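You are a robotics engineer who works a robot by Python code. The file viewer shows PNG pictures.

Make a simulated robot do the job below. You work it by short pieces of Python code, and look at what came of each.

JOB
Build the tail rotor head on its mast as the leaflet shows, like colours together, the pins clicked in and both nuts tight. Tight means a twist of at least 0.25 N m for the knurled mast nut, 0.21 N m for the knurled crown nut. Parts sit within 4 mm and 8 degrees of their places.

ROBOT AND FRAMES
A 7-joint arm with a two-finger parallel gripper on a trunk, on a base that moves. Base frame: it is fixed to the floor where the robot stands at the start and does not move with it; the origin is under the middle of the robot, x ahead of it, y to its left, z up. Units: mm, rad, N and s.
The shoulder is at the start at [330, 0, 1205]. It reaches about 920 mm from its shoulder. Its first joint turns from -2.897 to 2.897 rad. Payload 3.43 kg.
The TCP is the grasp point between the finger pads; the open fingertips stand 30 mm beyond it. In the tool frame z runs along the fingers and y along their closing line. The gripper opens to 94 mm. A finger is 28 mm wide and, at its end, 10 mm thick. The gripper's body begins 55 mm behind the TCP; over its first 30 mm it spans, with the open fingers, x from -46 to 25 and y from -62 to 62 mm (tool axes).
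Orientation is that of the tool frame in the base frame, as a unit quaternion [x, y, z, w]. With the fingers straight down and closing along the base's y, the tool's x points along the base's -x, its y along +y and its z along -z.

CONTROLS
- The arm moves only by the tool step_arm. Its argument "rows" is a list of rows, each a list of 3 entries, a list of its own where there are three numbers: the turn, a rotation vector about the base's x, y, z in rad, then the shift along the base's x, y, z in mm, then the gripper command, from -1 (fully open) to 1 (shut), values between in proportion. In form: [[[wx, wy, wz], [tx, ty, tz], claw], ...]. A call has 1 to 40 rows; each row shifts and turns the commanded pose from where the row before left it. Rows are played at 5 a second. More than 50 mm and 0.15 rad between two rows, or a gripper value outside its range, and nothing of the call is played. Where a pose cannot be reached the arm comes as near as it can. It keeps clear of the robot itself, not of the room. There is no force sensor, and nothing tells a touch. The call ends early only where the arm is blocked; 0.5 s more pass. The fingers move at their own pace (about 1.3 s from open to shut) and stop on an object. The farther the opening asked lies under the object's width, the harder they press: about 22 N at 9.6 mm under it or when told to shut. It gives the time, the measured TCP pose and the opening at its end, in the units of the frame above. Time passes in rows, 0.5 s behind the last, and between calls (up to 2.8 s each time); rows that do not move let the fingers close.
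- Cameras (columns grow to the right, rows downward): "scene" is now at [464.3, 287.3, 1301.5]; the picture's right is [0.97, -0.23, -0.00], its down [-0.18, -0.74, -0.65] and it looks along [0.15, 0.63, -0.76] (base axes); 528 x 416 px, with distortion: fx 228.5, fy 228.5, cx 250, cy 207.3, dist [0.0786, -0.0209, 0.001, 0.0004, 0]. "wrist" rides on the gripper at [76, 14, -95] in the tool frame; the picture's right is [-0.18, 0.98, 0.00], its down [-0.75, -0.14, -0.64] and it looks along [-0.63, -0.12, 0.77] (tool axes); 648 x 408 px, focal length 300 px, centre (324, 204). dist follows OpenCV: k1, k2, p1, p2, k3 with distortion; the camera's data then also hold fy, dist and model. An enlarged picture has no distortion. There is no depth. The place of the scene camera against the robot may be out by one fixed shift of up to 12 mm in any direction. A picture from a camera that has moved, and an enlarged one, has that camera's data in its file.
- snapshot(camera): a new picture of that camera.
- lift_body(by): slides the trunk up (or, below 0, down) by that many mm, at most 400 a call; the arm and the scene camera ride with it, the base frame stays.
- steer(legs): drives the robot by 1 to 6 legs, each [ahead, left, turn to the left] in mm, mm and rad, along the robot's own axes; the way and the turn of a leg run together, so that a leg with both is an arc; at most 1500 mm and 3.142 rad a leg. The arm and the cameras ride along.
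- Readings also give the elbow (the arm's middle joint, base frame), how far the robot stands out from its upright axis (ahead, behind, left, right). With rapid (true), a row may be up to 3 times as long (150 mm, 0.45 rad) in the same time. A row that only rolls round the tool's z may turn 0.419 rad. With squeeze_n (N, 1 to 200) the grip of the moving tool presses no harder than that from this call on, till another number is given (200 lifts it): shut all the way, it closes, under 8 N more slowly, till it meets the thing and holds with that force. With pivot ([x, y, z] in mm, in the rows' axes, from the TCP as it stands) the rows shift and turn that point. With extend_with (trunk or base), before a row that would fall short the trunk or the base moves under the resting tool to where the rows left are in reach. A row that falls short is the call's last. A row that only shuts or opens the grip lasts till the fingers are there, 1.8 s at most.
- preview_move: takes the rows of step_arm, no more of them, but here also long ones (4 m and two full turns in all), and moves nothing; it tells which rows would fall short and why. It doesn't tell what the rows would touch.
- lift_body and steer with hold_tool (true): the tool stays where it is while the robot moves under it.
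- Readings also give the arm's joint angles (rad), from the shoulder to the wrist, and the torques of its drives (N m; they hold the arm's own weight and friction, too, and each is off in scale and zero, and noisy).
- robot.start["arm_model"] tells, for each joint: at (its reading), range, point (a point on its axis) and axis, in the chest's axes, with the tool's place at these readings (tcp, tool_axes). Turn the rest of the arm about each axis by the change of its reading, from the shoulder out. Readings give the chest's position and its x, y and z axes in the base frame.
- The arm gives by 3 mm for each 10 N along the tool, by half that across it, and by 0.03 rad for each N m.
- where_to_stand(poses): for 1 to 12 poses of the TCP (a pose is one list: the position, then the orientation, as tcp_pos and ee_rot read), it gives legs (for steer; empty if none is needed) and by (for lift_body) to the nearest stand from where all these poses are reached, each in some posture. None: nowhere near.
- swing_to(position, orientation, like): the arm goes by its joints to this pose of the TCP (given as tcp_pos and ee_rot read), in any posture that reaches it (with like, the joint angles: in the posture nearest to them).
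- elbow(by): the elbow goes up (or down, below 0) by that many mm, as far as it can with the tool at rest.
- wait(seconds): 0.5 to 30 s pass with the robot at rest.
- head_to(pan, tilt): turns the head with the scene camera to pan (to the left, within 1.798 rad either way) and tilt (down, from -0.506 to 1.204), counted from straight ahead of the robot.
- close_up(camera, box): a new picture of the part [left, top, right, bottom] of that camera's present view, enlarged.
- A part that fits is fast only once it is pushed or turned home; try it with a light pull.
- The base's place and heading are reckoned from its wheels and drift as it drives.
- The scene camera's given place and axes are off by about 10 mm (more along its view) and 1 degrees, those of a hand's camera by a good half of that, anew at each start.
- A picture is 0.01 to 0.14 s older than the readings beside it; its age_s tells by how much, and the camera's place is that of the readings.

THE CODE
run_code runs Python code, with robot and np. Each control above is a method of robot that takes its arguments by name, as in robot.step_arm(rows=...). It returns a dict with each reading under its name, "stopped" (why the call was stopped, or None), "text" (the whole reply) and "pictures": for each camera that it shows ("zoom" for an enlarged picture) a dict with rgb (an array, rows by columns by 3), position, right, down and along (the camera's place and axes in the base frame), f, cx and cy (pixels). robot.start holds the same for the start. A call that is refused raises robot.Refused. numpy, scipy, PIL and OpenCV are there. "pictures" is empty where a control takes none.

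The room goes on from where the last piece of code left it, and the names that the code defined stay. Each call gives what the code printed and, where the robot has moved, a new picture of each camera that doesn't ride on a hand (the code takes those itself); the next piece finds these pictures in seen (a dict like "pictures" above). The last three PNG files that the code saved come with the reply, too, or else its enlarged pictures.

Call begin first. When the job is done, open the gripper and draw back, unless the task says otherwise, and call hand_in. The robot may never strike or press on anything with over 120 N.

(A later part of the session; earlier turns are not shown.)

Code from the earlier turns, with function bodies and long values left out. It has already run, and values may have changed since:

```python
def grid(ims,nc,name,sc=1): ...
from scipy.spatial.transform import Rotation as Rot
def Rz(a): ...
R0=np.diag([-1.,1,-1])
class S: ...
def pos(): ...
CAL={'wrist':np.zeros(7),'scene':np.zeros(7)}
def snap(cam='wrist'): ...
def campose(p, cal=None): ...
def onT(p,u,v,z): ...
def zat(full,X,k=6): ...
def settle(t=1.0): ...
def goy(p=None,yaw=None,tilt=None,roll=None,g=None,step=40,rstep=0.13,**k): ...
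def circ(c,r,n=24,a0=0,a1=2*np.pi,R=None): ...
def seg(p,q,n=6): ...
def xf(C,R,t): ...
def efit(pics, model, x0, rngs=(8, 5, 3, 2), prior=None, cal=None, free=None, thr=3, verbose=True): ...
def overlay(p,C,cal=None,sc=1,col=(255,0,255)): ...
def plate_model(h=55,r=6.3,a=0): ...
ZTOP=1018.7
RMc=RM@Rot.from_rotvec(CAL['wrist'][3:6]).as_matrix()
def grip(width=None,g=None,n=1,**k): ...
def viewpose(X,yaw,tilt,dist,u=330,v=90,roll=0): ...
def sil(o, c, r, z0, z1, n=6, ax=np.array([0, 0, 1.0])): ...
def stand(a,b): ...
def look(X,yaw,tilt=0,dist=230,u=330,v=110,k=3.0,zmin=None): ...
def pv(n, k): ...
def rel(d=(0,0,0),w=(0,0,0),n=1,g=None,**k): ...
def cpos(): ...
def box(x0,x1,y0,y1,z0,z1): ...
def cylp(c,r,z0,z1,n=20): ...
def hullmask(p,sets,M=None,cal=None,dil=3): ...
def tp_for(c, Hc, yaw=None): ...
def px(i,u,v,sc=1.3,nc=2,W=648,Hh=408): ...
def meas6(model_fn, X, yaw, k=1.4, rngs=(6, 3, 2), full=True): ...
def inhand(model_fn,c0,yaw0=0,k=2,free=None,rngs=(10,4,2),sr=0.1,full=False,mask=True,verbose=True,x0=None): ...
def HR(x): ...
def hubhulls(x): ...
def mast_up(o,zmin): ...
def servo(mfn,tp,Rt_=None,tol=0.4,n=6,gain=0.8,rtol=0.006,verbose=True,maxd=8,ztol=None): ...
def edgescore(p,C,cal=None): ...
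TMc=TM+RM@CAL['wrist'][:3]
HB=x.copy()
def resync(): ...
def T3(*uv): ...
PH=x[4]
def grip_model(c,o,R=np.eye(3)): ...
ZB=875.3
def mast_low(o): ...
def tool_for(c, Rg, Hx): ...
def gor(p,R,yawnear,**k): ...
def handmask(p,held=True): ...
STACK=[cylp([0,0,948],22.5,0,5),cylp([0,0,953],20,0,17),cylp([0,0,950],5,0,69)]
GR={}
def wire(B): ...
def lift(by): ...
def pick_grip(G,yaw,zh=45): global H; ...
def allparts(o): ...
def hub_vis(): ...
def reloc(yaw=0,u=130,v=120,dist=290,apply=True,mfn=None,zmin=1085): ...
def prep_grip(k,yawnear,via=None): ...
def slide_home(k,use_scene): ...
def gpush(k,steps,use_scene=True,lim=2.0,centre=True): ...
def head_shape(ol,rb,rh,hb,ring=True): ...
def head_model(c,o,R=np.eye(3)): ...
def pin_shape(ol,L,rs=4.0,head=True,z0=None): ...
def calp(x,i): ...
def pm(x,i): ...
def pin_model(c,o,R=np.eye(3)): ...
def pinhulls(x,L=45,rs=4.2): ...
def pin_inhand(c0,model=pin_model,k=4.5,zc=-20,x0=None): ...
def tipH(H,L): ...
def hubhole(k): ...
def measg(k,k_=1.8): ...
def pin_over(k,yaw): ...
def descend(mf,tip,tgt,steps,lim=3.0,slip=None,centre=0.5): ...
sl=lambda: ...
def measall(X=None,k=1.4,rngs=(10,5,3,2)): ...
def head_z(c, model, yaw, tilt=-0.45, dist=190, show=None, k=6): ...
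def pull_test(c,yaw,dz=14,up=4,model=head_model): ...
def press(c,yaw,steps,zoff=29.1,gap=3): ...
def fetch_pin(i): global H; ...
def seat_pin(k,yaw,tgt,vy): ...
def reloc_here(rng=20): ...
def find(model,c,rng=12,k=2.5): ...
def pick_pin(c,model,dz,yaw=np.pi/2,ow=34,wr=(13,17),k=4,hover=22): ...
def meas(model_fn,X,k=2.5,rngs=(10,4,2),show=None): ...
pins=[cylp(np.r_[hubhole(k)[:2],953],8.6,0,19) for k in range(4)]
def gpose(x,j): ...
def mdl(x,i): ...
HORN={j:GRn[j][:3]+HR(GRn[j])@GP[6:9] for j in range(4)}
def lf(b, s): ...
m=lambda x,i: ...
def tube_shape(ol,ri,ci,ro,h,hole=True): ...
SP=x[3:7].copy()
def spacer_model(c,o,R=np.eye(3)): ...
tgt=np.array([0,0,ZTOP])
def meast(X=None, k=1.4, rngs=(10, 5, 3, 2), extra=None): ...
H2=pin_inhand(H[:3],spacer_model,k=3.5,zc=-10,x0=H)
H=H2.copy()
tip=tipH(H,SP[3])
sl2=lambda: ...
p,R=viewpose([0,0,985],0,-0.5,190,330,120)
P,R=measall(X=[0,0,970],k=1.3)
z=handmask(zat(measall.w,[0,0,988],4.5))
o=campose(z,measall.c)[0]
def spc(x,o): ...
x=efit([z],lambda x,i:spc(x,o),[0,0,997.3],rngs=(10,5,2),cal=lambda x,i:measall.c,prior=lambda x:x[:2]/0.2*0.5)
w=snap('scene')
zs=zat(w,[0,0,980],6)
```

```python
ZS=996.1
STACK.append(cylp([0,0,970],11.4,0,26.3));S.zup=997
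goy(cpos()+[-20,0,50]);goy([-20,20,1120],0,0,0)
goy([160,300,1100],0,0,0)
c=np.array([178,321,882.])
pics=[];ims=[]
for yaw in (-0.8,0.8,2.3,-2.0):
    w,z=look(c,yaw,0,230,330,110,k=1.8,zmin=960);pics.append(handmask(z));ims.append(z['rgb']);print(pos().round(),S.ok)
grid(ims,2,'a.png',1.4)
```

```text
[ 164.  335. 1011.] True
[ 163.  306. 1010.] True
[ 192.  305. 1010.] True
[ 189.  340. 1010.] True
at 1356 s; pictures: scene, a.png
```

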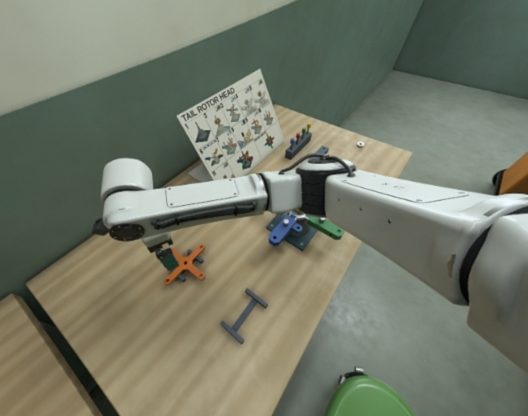

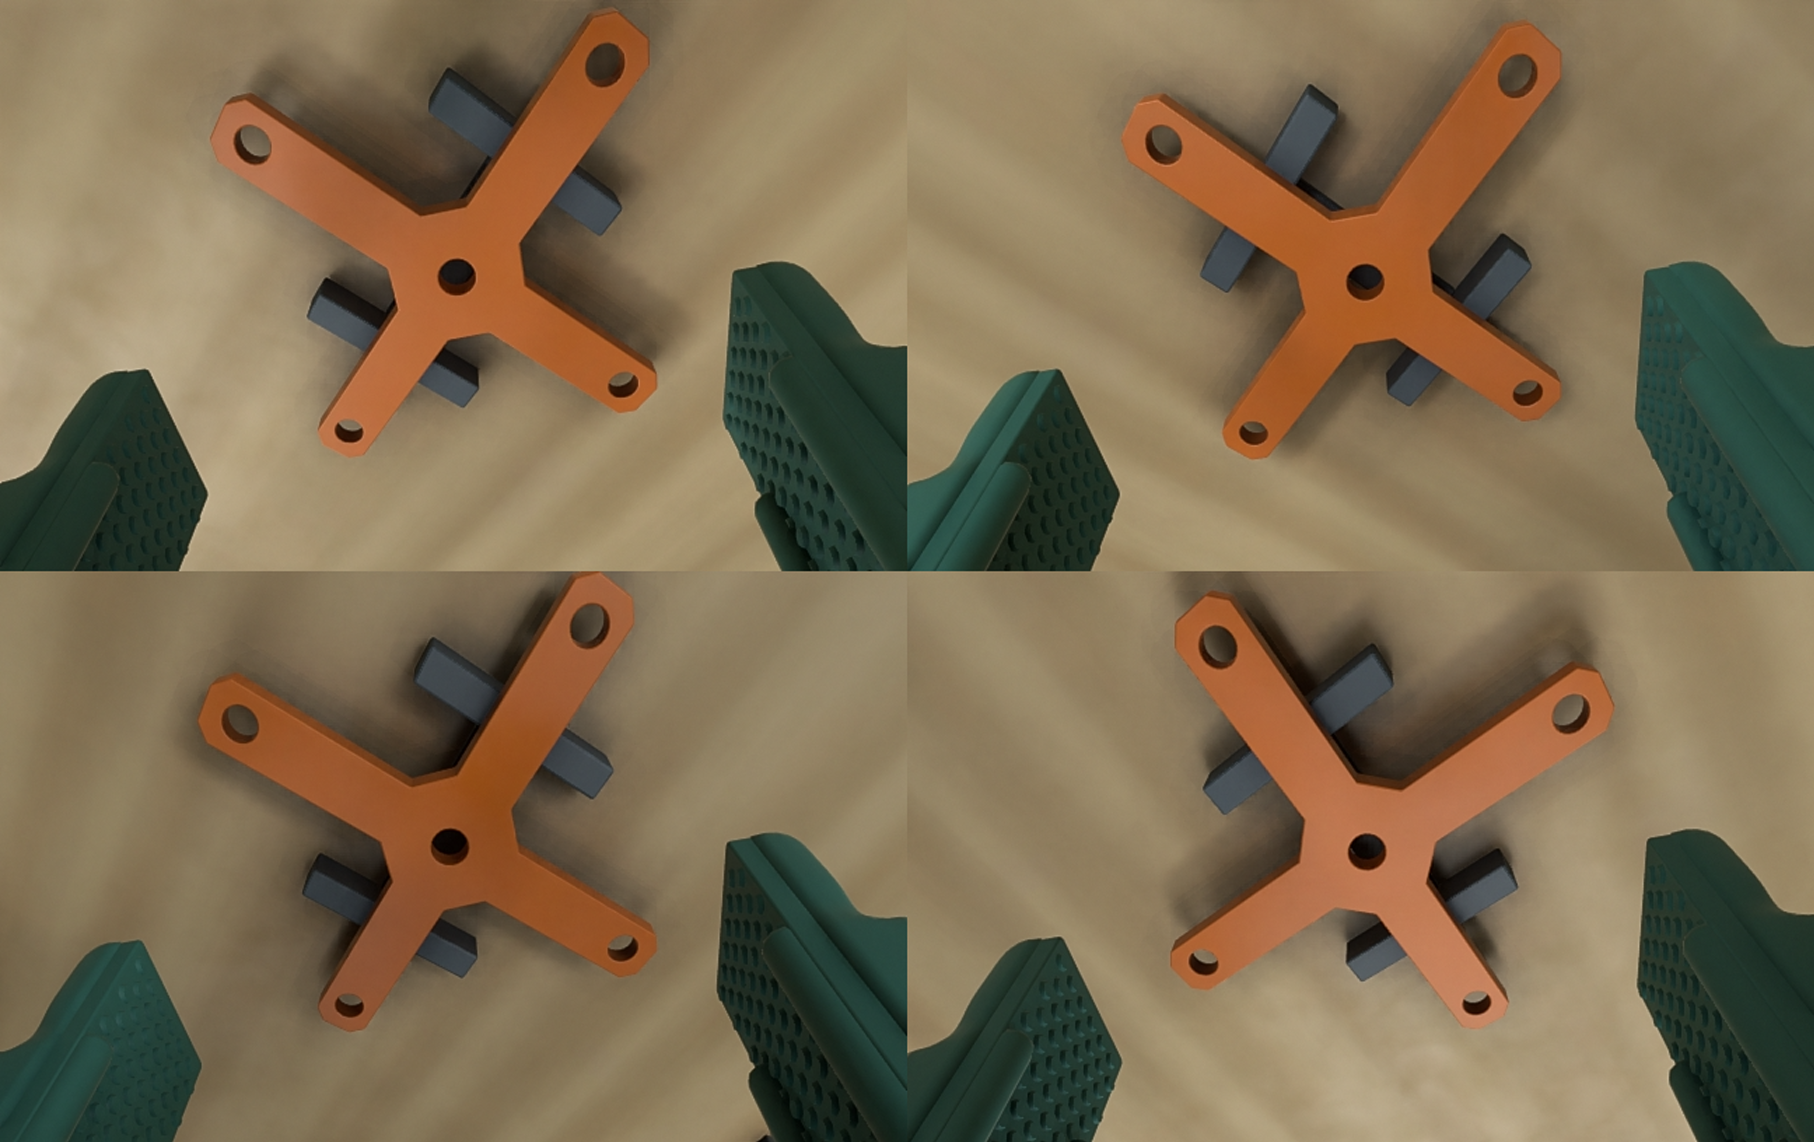

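```python
c0=T3((456,277),(1365,282),(450,846),(1367,851));print(c0);c0=c0[0]
def spider_shape(ol,R,rh,rc,hw,th,centre=True):
    C=[circ([0,0,0],rc,20)] if centre else []
    for k in range(4):
        M=Rz(k*np.pi/2);ok=M.T@ol
        C.append(circ(M@[R,0,0],rh,20))
        for s in (1,-1):
            if s*ok[1]>hw+5: C.append(xf(seg([22,s*hw,-th],[66,s*hw,-th],9),M,0))
            else: C.append(xf(seg([22,s*hw,0],[66,s*hw,0],9),M,0))
    return np.vstack(C)
cal,pr=pv(4,9)
m=lambda x,i:xf(spider_shape(campose(pics[i])[0]-c0,*x[4:9]),Rz(x[3]),x[:3])
x=efit(pics,m,np.r_[c0,0,64,4.7,5.45,8.85,8,np.zeros(12)],rngs=(8,4,2),cal=cal,prior=pr,thr=1.5)
print(x.round(3));grid([overlay(pics[i],m(x,i),cal(x,i)) for i in range(4)],2,'a.png',1.4)
SD=x[4:9].copy();cd=x[:3].copy();yd=x[3]
zb=cd[2]-SD[4]
for uv in [(452,72),(431,103),(621,209),(599,234),(327,281),(309,315),(478,381),(465,406)]: print((onT(pics[0],*px(0,*uv,sc=1.4),zb)-cd).round(1))
for uv in [(421,215),(466,206),(520,244),(525,285)]: print((onT(pics[0],*px(0,*uv,sc=1.4),cd[2])-cd).round(1))
```

```text
(array([179.12, 321.92, 881.82]), [0.9, 1.02, 0.22, 1.3])
fit n 688 / 688 med 0.14 inl 1.0
[179.069 321.993 881.869   0.001  64.06    4.73    5.447   8.859  -0.082   0.876  -0.05    0.337  -0.727  -0.201  -0.268  -0.022   0.001  -0.064  -1.102
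   0.265   0.002]
[-30.9  41.9   0.1]
[-31.5  33.4   0.1]
[25.8 40.3  0.1]
[25.4 31.8  0.1]
[-31.3 -22.3   0.1]
[-30.8 -34.8   0.1]
[ 24.4 -24.9   0.1]
[ 26.3 -34.9   0.1]
[-18.7   8.7   0. ]
[-9.8 17.5  0. ]
[ 8.8 17.4  0. ]
[17.3  8.6  0. ]
at 1356 s; pictures: a.png
```

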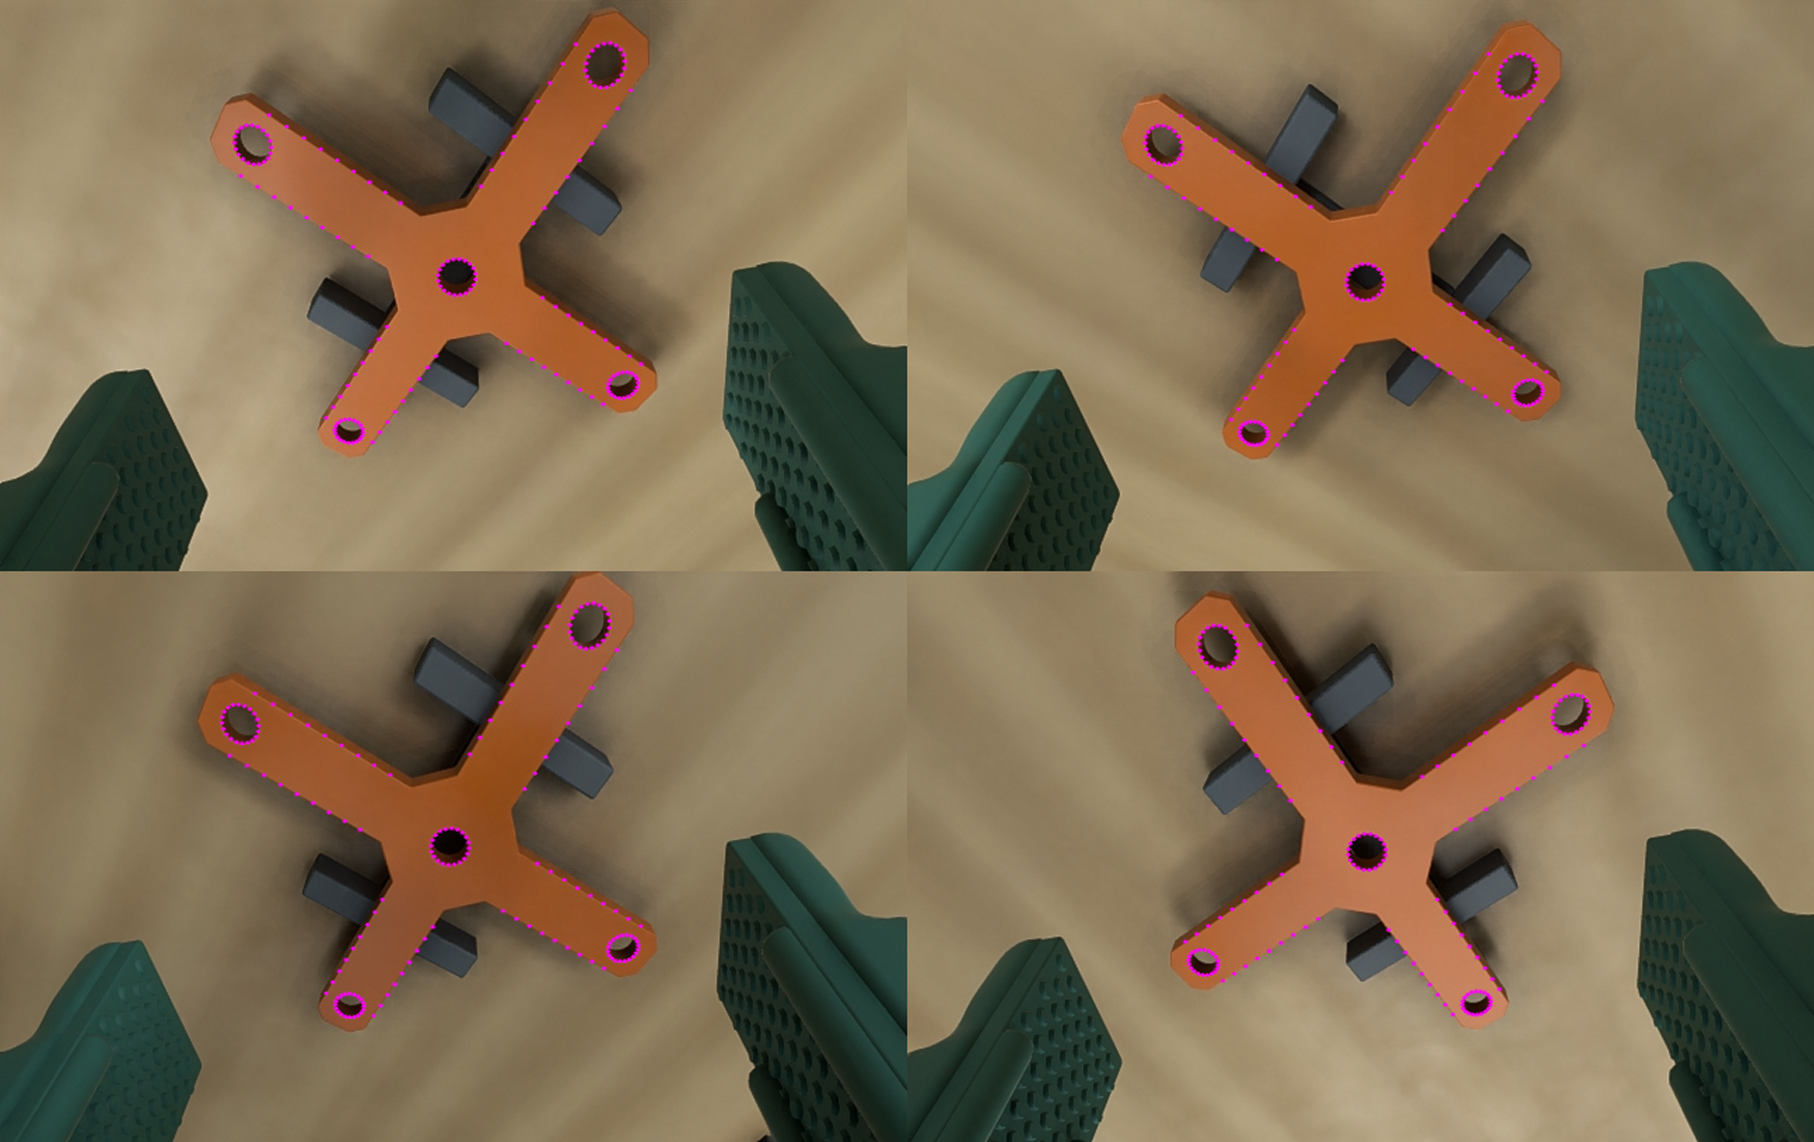

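```python
goy(cd+[-40,40,130],-np.pi/4,0,0)
w,z=look(cd,-np.pi/4,-0.6,190,330,110,k=2.2,zmin=925);print(pos())
handmask(z);o=campose(z)[0]
x=efit([z],lambda x,i:xf(spider_shape(o-cd,*SD[:4],0),Rz(yd),x),cd,rngs=(8,4,2),prior=lambda x:(x-cd)/1*0.5);print(x-cd)
best=[]
def low(th): return xf(np.vstack([seg([-22,-SD[3]*-1,-th],[-66,SD[3],-th],12),seg([-SD[3],22,-th],[-SD[3],66,-th],12)]),Rz(yd),x)
for th in np.arange(4,12,0.25): best.append((round(float(edgescore(z,low(th))),1),float(th)))
print(sorted(best)[::-1][:4]);th=max(best)[1]
grid([overlay(z,np.vstack([low(th),xf(spider_shape(o-cd,*SD[:4],0),Rz(yd),x)]))],1,'a.png',2.2)
```

```text
[139.09269827 363.07741863 953.6       ]
fit n 172 / 172 med 0.19 inl 0.99
[-0.30970443 -1.4558015  -1.73619742]
[(3.6, 7.5), (3.5, 7.75), (2.5, 7.25), (2.2, 8.0)]
at 1361 s; pictures: scene, a.png
```

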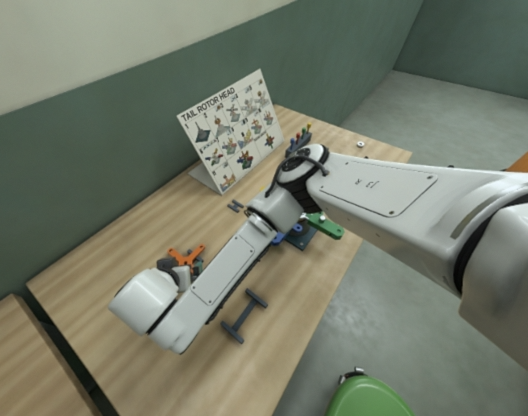

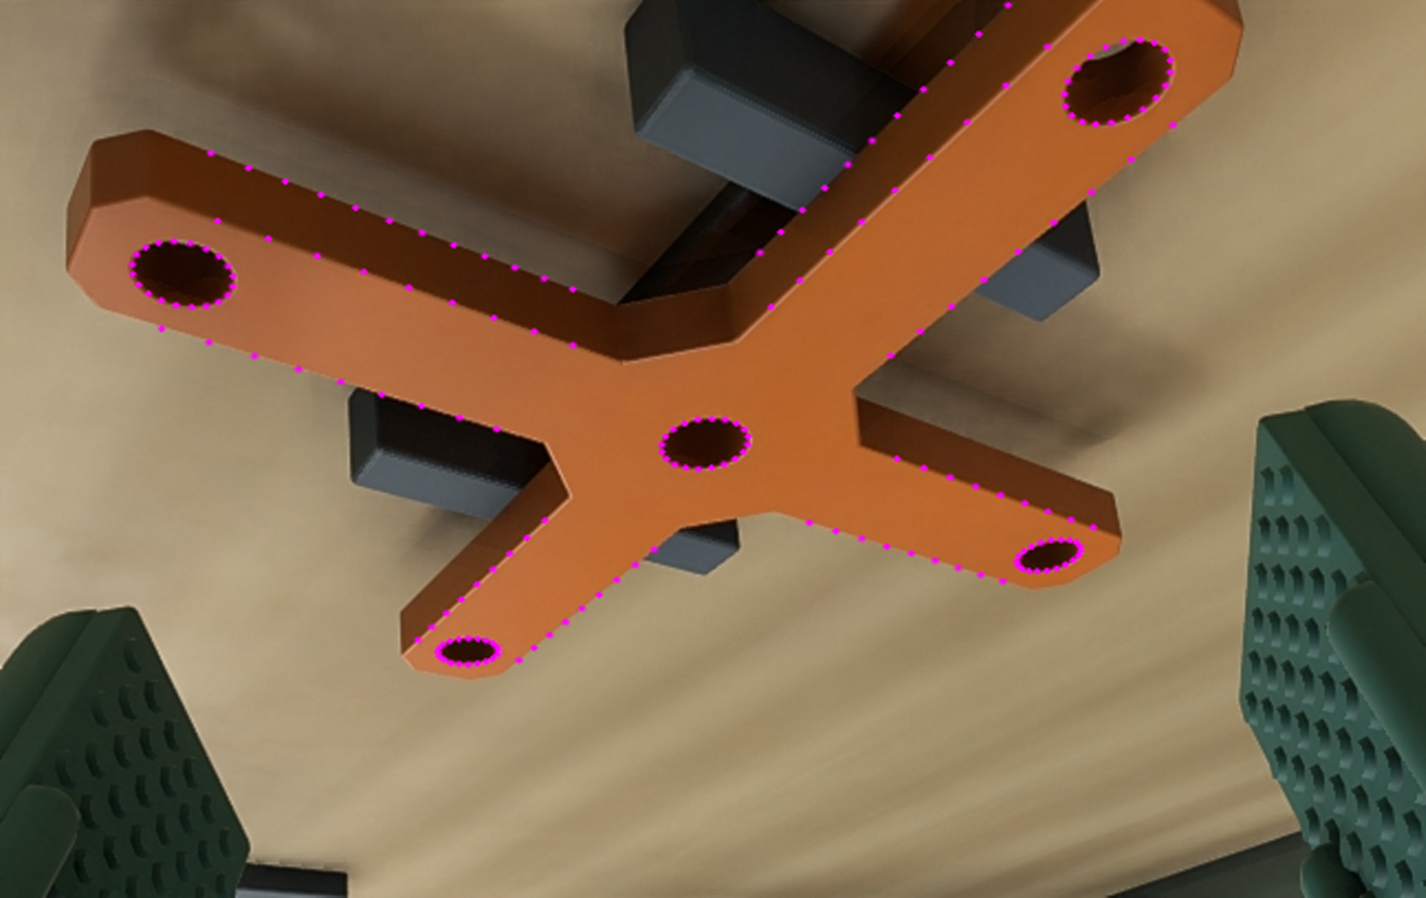

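```python
SD[4]=7.8
def spd_model(c,o,R=np.eye(3)): return xf(spider_shape(np.array([0,0,200.]),*SD[:4],0),R,np.array(c))
yaw=-np.pi/4+yd
goy(cd+[0,0,90],yaw,0,0,g=1-2*66/94.2);resync();goy(cd+[0,0,42],step=20);settle(0.5)
f=lambda:meas6(spd_model,cd,yd,k=1.4,rngs=(10,5,3,2))
servo(f,cd+[0,0,42],tol=0.6,ztol=2,n=4)
rel([0,0,servo.e[2]-15],n=3);settle(0.5)
servo(f,cd+[0,0,26],tol=0.6,ztol=1,n=3)
rel([0,0,servo.e[2]-3.0],n=2);settle(0.5)
servo(f,cd+[0,0,22.8],tol=0.6,ztol=0.7,n=4)
w=snap('scene');zs=zat(w,cd,6)
grid([meas6.img,zs['rgb']],2,'a.png',1.4)
```

```text
servo [-0.2  -1.91  0.43] [ 2.4 -2.5  1.2] read [ 0.3 -0.6  0.5] cmd [0. 0. 0.] n 255 in 0.98
 servo [-0.08  0.11  0.52] [ 3.4 -0.1  0.9] read [-1.5  1.2 -0.3] cmd [0.  1.5 0. ] n 247 in 0.97
 servo [ 0.07  0.19 -1.07] [ 3.8 -1.3  1.1] read [-0.   0.4 -1.7] cmd [ 0.   1.5 -1.5] n 247 in 0.98
 servo [-0.08  0.17 -0.63] [ 3.8 -1.3  1.3] read [-0.7  1.6 -0.8] cmd [ 0.   1.5 -0.7] n 246 in 0.98
 servo [ 0.13 -0.51 -0.51] [ 3.7 -0.4  1.2] read [ 0.   1.3 -2. ] cmd [ 0.   1.5 -0.2] n 244 in 0.98
at 1369 s; pictures: scene, a.png
```

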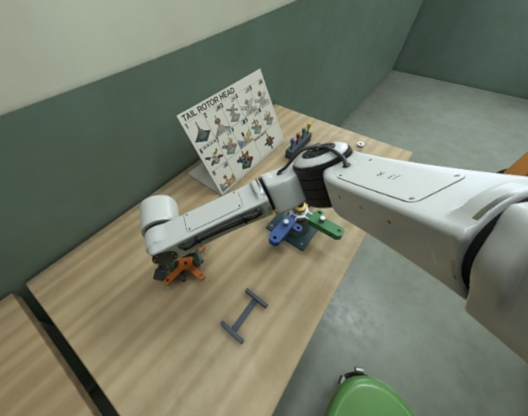

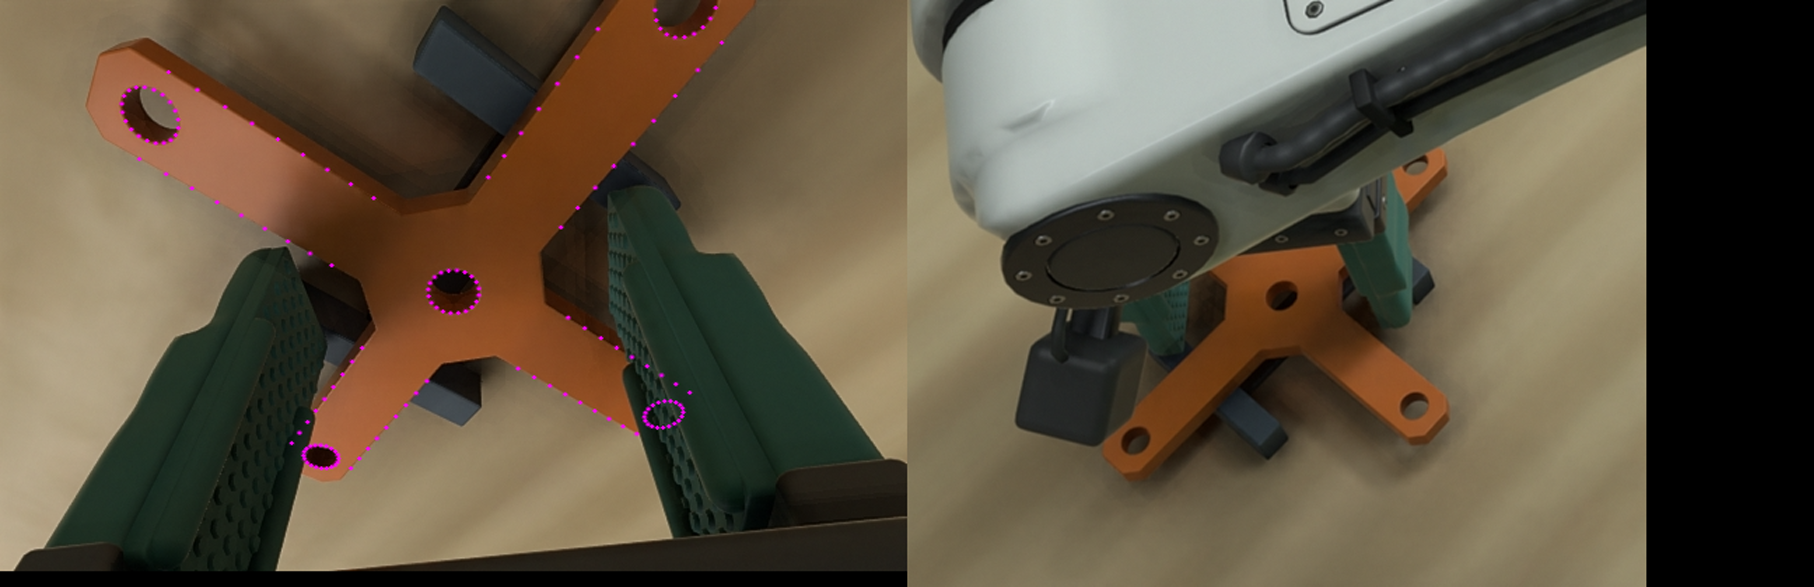

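```python
grip(0);settle(0.5);print('w',S.w)
H=inhand(spd_model,[0,0,-23.3],np.pi/4,k=1.4,full=True);print(H.round(3))
rel([0,0,8],n=3);settle(0.5)
H=inhand(spd_model,H[:3],k=1.4,full=True,x0=H);print(H.round(3),S.w)
rel([0,0,30],n=3);settle(1.5)
H=inhand(spd_model,H[:3],k=1.4,full=True,x0=H);print(H.round(3),S.w)
w=snap('scene');zs=zat(w,cd+[0,0,30],6)
grid([inhand.img,zs['rgb']],2,'a.png',1.4)
```

```text
w 52.8
fit n 191 / 344 med 0.13 inl 0.99
[  0.041  -0.061 -22.839  -0.002   0.004   0.78 ]
fit n 191 / 344 med 0.13 inl 0.99
[  0.071  -0.061 -22.857  -0.002   0.004   0.78 ] 52.8
fit n 187 / 344 med 0.14 inl 0.99
[  0.068  -0.051 -22.866  -0.003   0.005   0.78 ] 52.8
at 1374 s; pictures: scene, a.png
```

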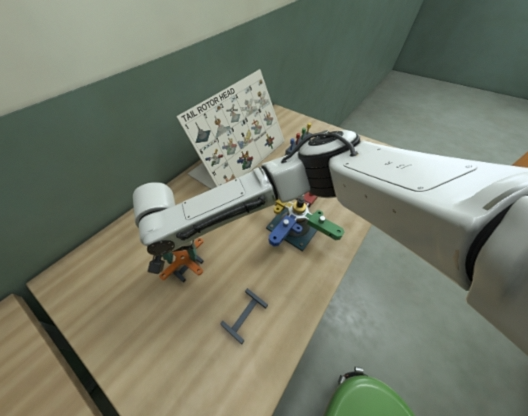

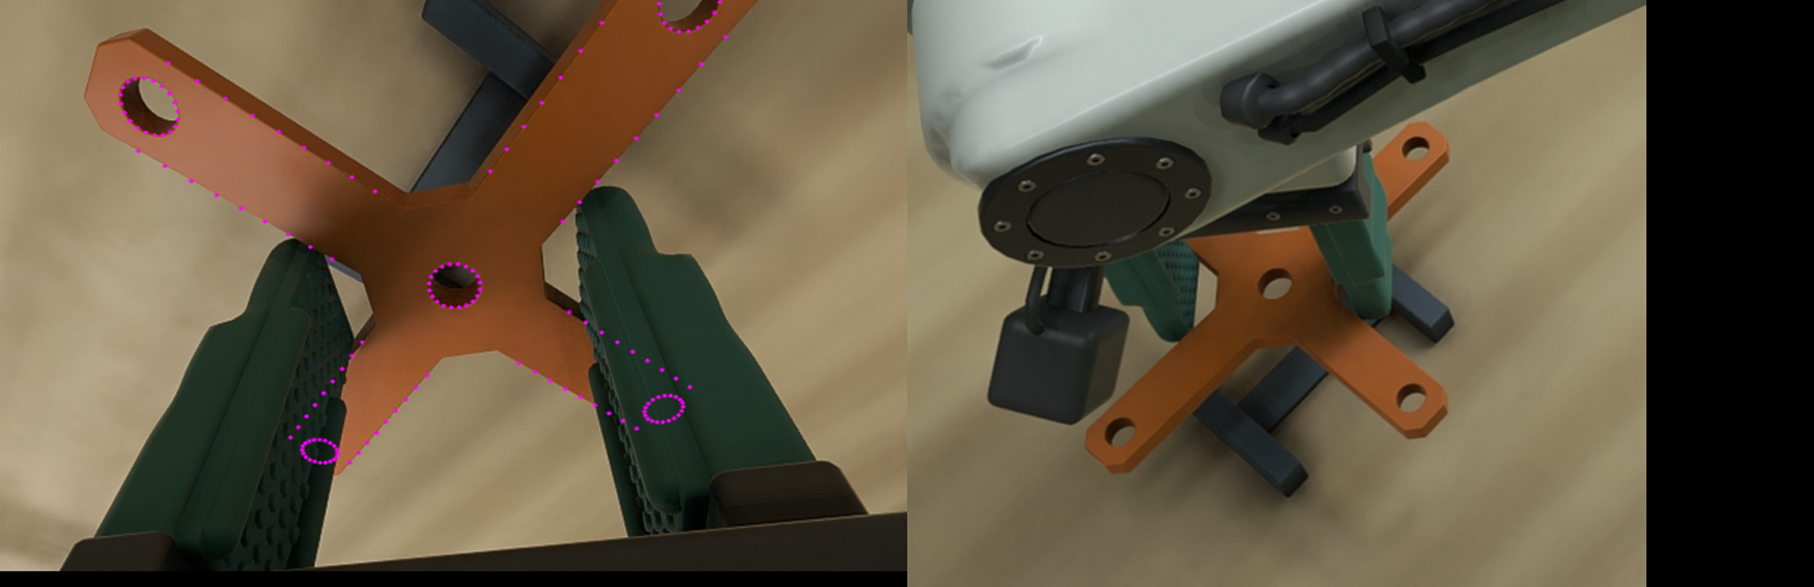

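```python
def spdhulls(x): 
    R=HR(x);return [B@R.T+x[:3] for B in (box(-75,75,-9.2,9.2,-8,0),box(-9.2,9.2,-75,75,-8,0),cylp([0,0,0],20.5,-8,0))]
S.held=spdhulls(H);YS=np.radians(30.12)
goy(cpos()*[1,1,0]+[0,0,1110],step=30)
tgt=np.array([0,0,ZTOP]);tip=tipH(H,SD[4])
tp,Rt=tool_for(tgt+[0,0,SD[4]+50],Rz(YS),H);gor(tp,Rt,-0.25,step=30);resync()
tp,Rt=tool_for(tgt+[0,0,SD[4]+15],Rz(YS),H);gor(tp,Rt,-0.25,step=15);settle(0.5)
P,R=meast();print(P+R@R0@tip-tgt,len(efit.r),np.mean(np.abs(efit.r)<1),meast.x.round(3))
H2=inhand(spd_model,H[:3],k=1.4,full=True,x0=H);print(H2.round(3))
w=snap('scene');zs=zat(w,[0,0,1010],6)
grid([meast.img,zs['rgb']],2,'a.png',1.4)
```

```text
[-0.62023117  0.17901325 14.14996755] 183 0.9562841530054644 [-0.312  0.291 -1.401 -0.002 -0.002  0.002]
fit n 192 / 344 med 0.15 inl 0.99
[  0.01   -0.058 -22.819   0.001   0.005   0.78 ]
at 1381 s; pictures: scene, a.png
```

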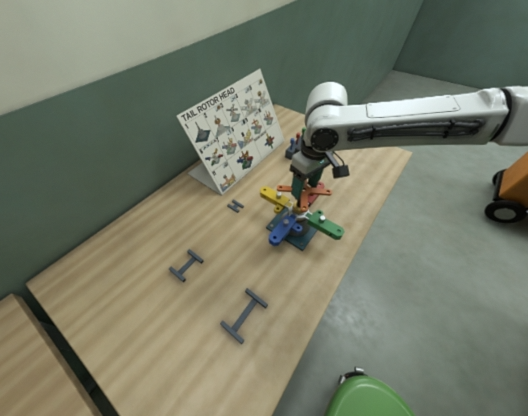

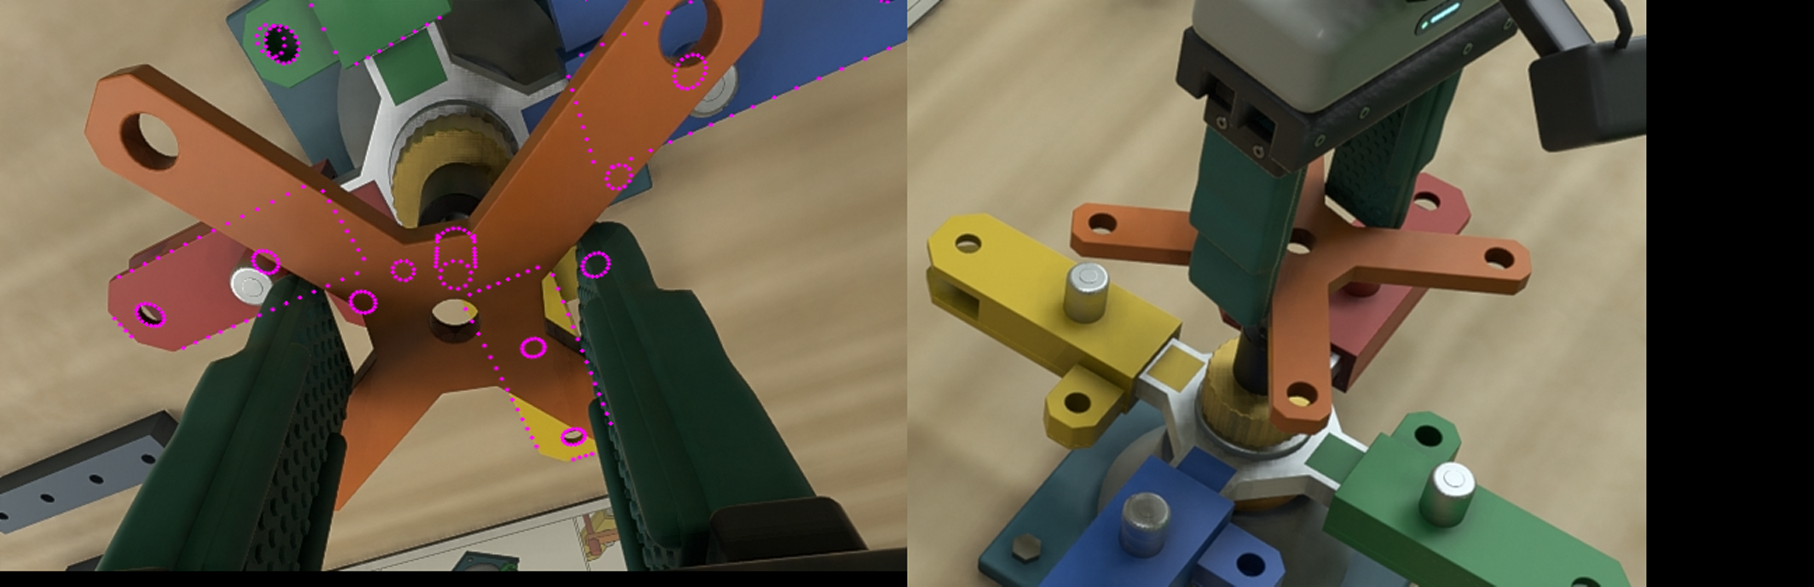

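```python
H=H2.copy();tip=tipH(H,SD[4])
rel([0.4,0,-11],n=3);settle(0.5)
tp,Rt=tool_for(tgt+[0,0,SD[4]+2.5],Rz(YS),H)
servo(meast,tp,Rt,tol=0.4,ztol=1.2,n=6,rtol=0.006)
sl3=lambda:inhand(spd_model,H[:3],k=1.4,full=True,x0=H,verbose=False)
ok,d=descend(meast,tip,tgt,[2,2,2,3,4,4,4],lim=2.5,slip=sl3,centre=0.5)
w=snap('scene');zs=zat(w,[0,0,1000],6)
grid([meast.img,zs['rgb']],2,'a.png',1.4)
```

```text
servo [ 0.86  0.16 -1.08] [-4.3 -3.2 -3.3] read [-0.7  0.6 -0.2] cmd [-0.3  0.1 -1.5] n 224 in 0.96
 servo [0.88 0.15 0.01] [-5.  -2.8 -3.4] read [-0.5  0.6  1.1] cmd [-1.   0.1 -0.7] n 220 in 0.97
 servo [ 0.43  0.29 -0.03] [-5.  -3.1 -3.5] read [-1.1  1.1  1. ] cmd [-1.7  0.1 -0.7] n 215 in 0.97
 servo [ 0.24  0.31 -0.44] [-4.1 -3.3 -3.3] read [-1.5  1.5 -0.1] cmd [-2.  -0.2 -0.7] n 219 in 0.96
  exp 0.9 [-0.21 -0.32  1.23] slip [ 0.   -0.03  0.03 -0.   -0.  ] tau [ 0.3 19.7  8.8  0.6 -1.2  0.   0. ] n 192
  exp -1.1 [ 0.14  0.35 -1.34] slip [ 0.   -0.01 -0.01 -0.   -0.  ] tau [ 0.9 19.2  8.9  0.6 -1.1  0.1 -0. ] n 192
  exp -3.1 [ 0.3   0.14 -3.39] slip [-0.   -0.02  0.   -0.   -0.  ] tau [ 0.2 19.6  8.8  0.5 -1.2  0.  -0. ] n 192
  exp -6.1 [ 0.45 -0.07 -6.4 ] slip [-0.   -0.03  0.03 -0.   -0.  ] tau [-0.2 19.9  8.9  0.6 -1.2  0.   0. ] n 191
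  exp -10.1 [  0.42  -0.12 -10.32] slip [-0.01  0.02 -0.08 -0.    0.  ] tau [-0.3 19.9  9.2  0.6 -1.1 -0.1  0. ] n 192
  exp -14.1 [  0.03  -0.52 -14.01] slip [-0.01 -0.02  0.04  0.   -0.  ] tau [ 1.1 19.5  8.7  0.2 -1.3 -0.1  0. ] n 185
  exp -18.1 [ -0.46  -0.01 -17.28] slip [-0.02  0.01 -0.03  0.    0.  ] tau [-0.6 19.1  8.6  0.7 -1.1  0.1 -0.1] n 183
at 1390 s; pictures: scene, a.png
```

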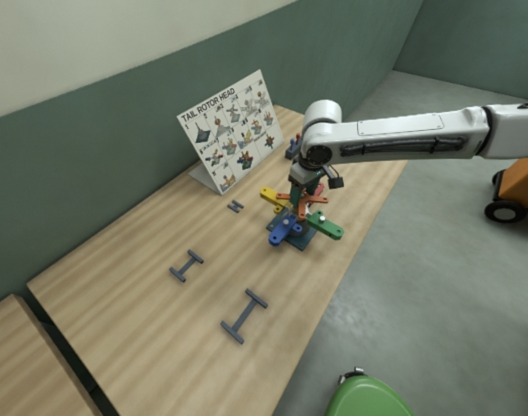

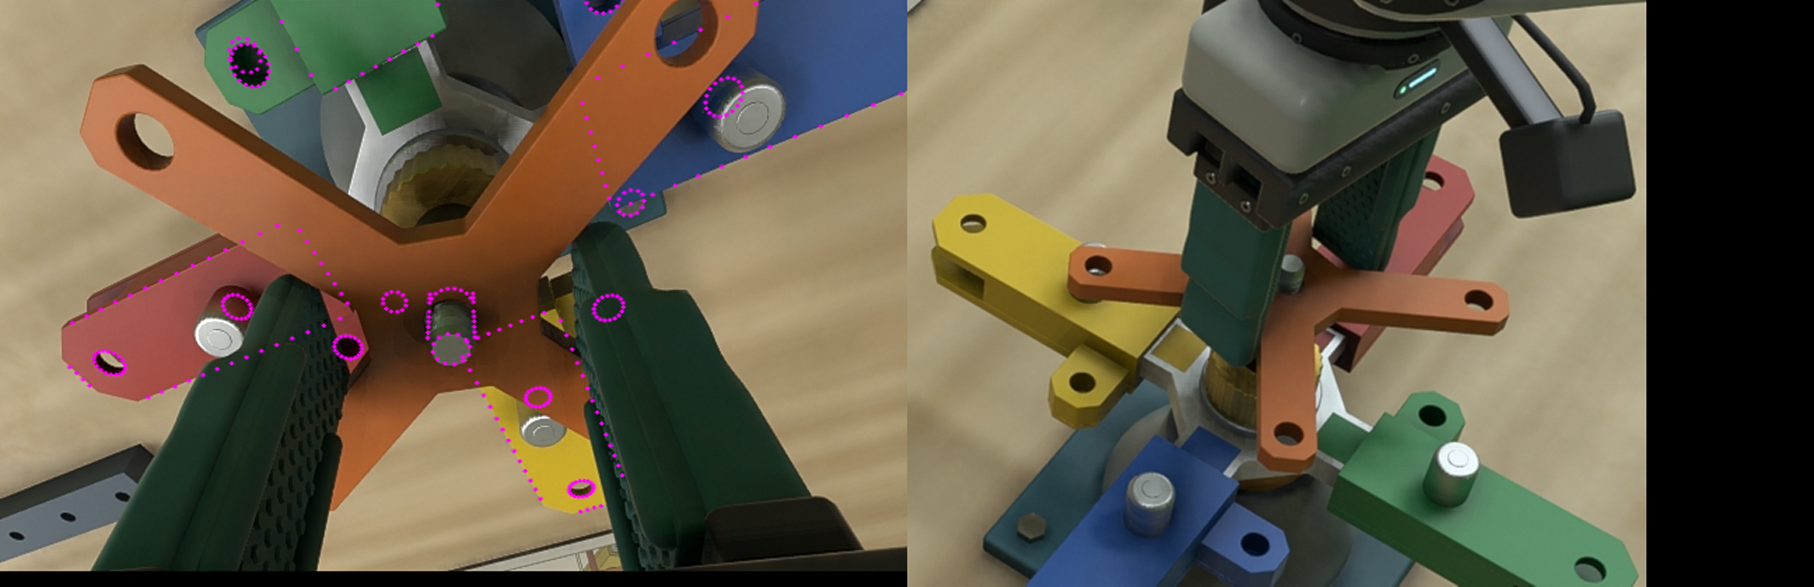

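```python
def spd_now():
    P,R=meast();h=sl3();Rw=R@R0@HR(h);c=P+R@R0@h[:3];e=Rot.from_matrix(Rw).as_euler('ZYX');print('spider top',c.round(2),'yaw err %.4f'%(e[0]-YS),e[1:].round(4),'hand z',h[2].round(2),S.tau.round(1));return c,e[0]-YS
c,ey=spd_now()
rel([0,0,-2.5],[0,0,-ey],n=2);c,ey=spd_now()
for dz in (2,1.5,1.5):
    rel([0,0,-dz],[0,0,-ey*0.7 if abs(ey)>0.003 else 0],n=2);c,ey=spd_now()
```

```text
spider top [  -0.46   -0.04 1009.18] yaw err 0.0035 [0.0002 0.0079] hand z -22.85 [-0.6 19.1  8.6  0.7 -1.1  0.1 -0.1]
spider top [   0.01    0.02 1006.11] yaw err -0.0055 [0.001  0.0082] hand z -22.85 [ 0.6 19.5  8.8  0.5 -1.2  0.1  0. ]
spider top [   0.18   -0.08 1004.4 ] yaw err -0.0052 [0.0006 0.0072] hand z -22.81 [ 0.3 19.5  8.9  1.1 -1.2  0.  -0. ]
spider top [   0.09    0.13 1003.99] yaw err 0.0042 [-0.0003  0.0046] hand z -22.8 [ 0.5 18.   6.7  0.6 -0.7  0.1  0. ]
spider top [   0.01    0.1  1003.98] yaw err 0.0044 [-0.0014  0.0045] hand z -22.82 [ 1.6 17.7  5.5  0.1 -0.6 -0.5 -0. ]
at 1392 s; pictures: scene, 3416_zoom.png, 3419_zoom.png, 3421_zoom.png
```

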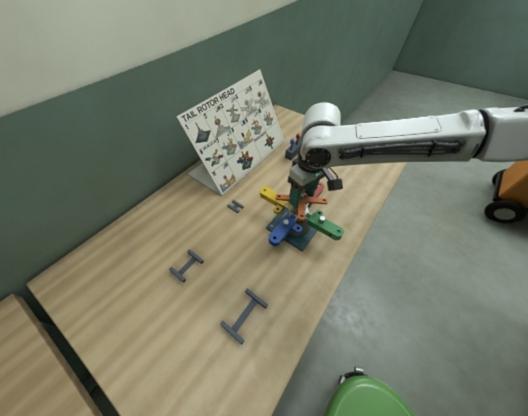

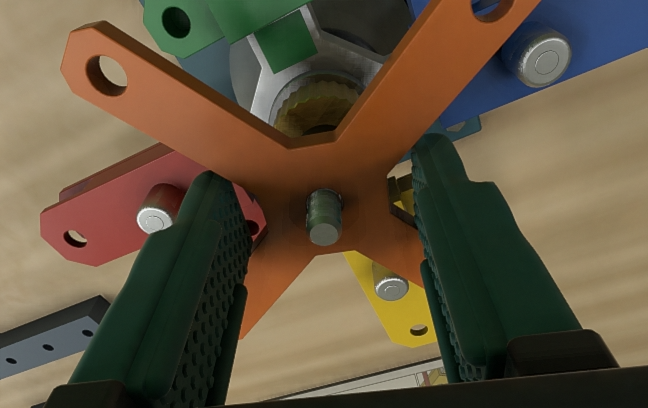

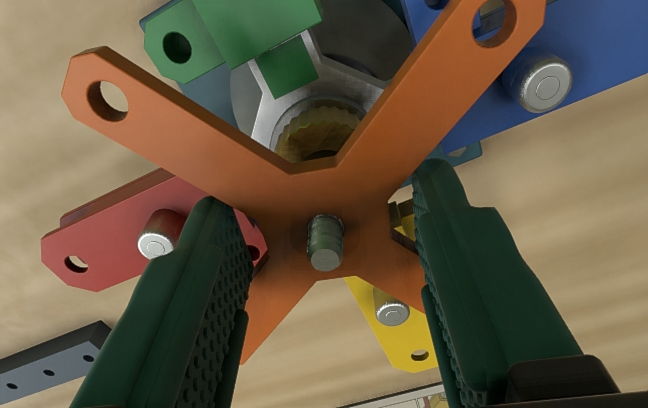

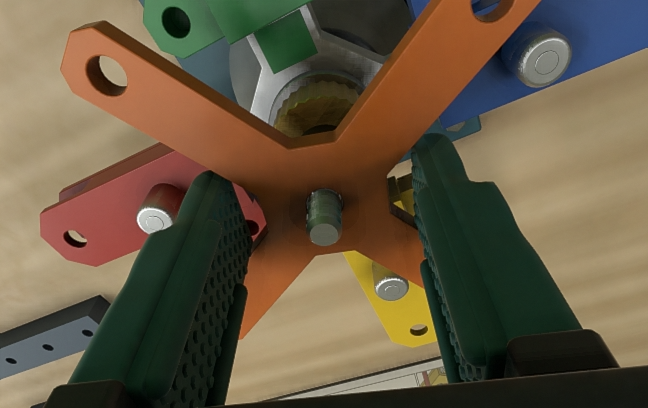

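```python
rel([0,0,1.5]);grip(58);grip(68);S.held=[];rel([0,0,60],n=4);resync()
SPD=np.array([0,0,1004,0,0,YS+0.004])
def survey(yaws,k=1.6,dist=250,zmin=1105):
    V=[]
    for yaw in yaws:
        p,R=viewpose([0,0,980],yaw,0,dist,330,120);p[2]=max(p[2],zmin);goy(p,yaw,0,0,g=-1);settle(0.8)
        w=snap();z=zat(w,[0,0,980],k);V.append((handmask(w),handmask(z)))
    return V
def fit_spider(V,occ=[]):
    P_=[];K=[]
    for w,z in V:
        for p in (z,w):
            q=dict(p);q['mask']=hullmask(p,STACK+pins+spdhulls(SPD)+occ,p['mask'].copy());P_.append(q);K.append('g')
            q=dict(p);q['mask']=hullmask(p,STACK+pins+spdhulls(SPD)+occ+S.placed+hubhulls(HB)+[np.vstack([cylp([0,0,872],49,0,0),cylp([0,0,921],30,0,0)])],p['mask'].copy());P_.append(q);K.append('p')
        q=dict(z);q['mask']=hullmask(z,[cylp([0,0,1004],5.6,0,15)]+occ,z['mask'].copy());P_.append(q);K.append('s')
        P_.append(z);K.append('m')
    Cp=plate_model(PH,6.06,0)+[0,0,ZB,0,0,0];Cg=np.vstack([grip_model(GR[j][:3],None,HR(GR[j])) for j in GR]);Cm=circ([0,0,ZTOP],3.75,16)
    m=lambda x,i:{'g':Cg,'p':Cp,'m':Cm}[K[i]] if K[i]!='s' else spd_model(x[:3],None,HR(x[:6]))
    cal=lambda x,i:CAL['wrist']+np.r_[x[6+6*(i//6):12+6*(i//6)],0];n=len(V)
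    x=efit(P_,m,np.r_[SPD,np.zeros(6*n)],rngs=(8,4,2),cal=cal,prior=lambda x:x[6:]/np.tile([1,1,1,.0015,.0015,.0015],n)*0.5,thr=1.5)
    fit_spider.ims=[overlay(V[i][1],np.vstack([Cg,Cm,m(x,4)]),cal(x,6*i)) for i in range(n)];fit_spider.cal=[cal(x,6*i) for i in range(n)]
    return x[:6]
V=survey((-0.25,1.3,2.8))
SPD=fit_spider(V);print(SPD.round(4),np.degrees(SPD[5]))
def sphole(k): return SPD[:3]+HR(SPD)@Rz(k*np.pi/2)@[SD[0],0,0]
for k in range(4): print(k,sphole(k).round(2),(sphole(k)-HORN[k]).round(2))
grid(fit_spider.ims,2,'a.png',1.4)
```

```text
fit n 1591 / 3108 med 0.15 inl 0.99
[   0.0946   -0.1456 1003.7046    0.001    -0.0005    0.5304] 30.389713266276193
0 [  55.35   32.26 1003.76] [ 0.67 -0.33 59.9 ]
1 [ -32.31   55.11 1003.75] [-0.25 -0.43 59.98]
2 [ -55.16  -32.55 1003.65] [-0.08 -0.68 59.85]
3 [  32.5   -55.4  1003.66] [ 1.02 -0.13 59.73]
at 1405 s; pictures: scene, a.png
```

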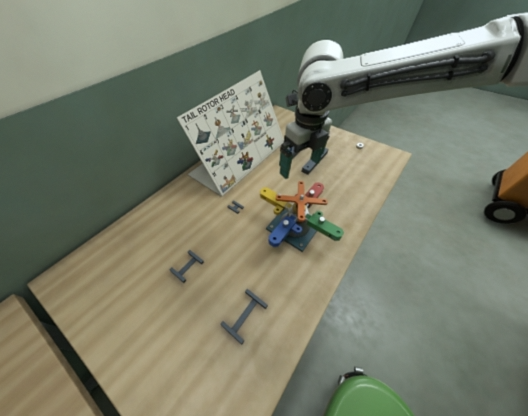

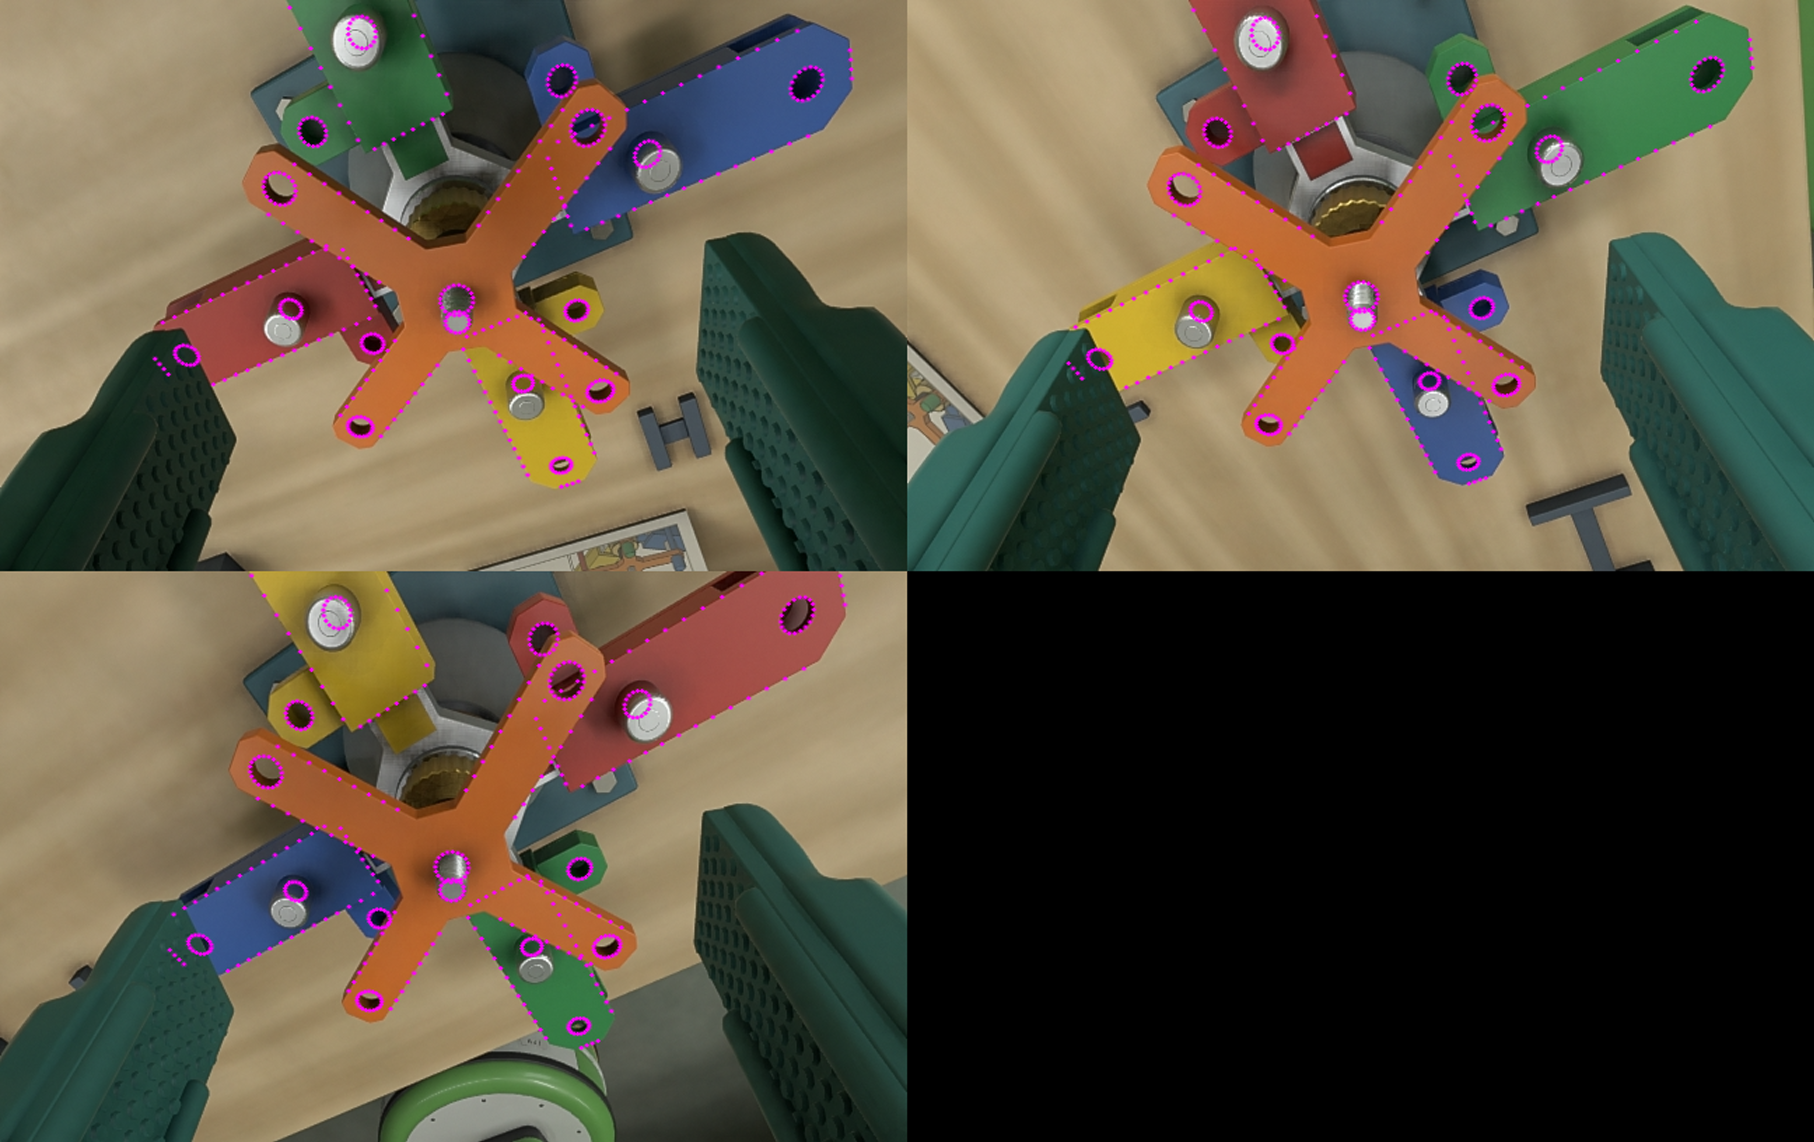

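```python
S.extra=pins+spdhulls(SPD)
def allparts(o):
    return np.vstack([grip_model(GR[j][:3],None,HR(GR[j])) for j in GR]+[spd_model(SPD[:3],None,HR(SPD))])
def to_right(a=-270,b=20):
    goy(cpos()*[1,1,0]+[0,0,max(1140,cpos()[2])]);goy([100,0,1140],0.6,0,0);stand(a,b)
to_right()
goy([170,-340,1100],0,0,0)
c=np.array([205,-350,930.])
pics=[];ims=[]
for yaw,tilt in ((0,0),(0.9,0),(2.0,0),(0,-0.5)):
    w,z=look(c,yaw,tilt,220,330,120,k=1.7,zmin=1010);pics.append(handmask(z));ims.append(z['rgb']);print(pos().round(),S.ok)
grid(ims,2,'a.png',1.4)
```

```text
chest [-274.   25. 1417.] tcp [ 145. -296. 1141.]
[ 181. -351. 1048.] True
[ 191. -370. 1047.] True
[ 215. -373. 1047.] True
[ 129. -352. 1022.] True
at 1428 s; pictures: scene, a.png
```

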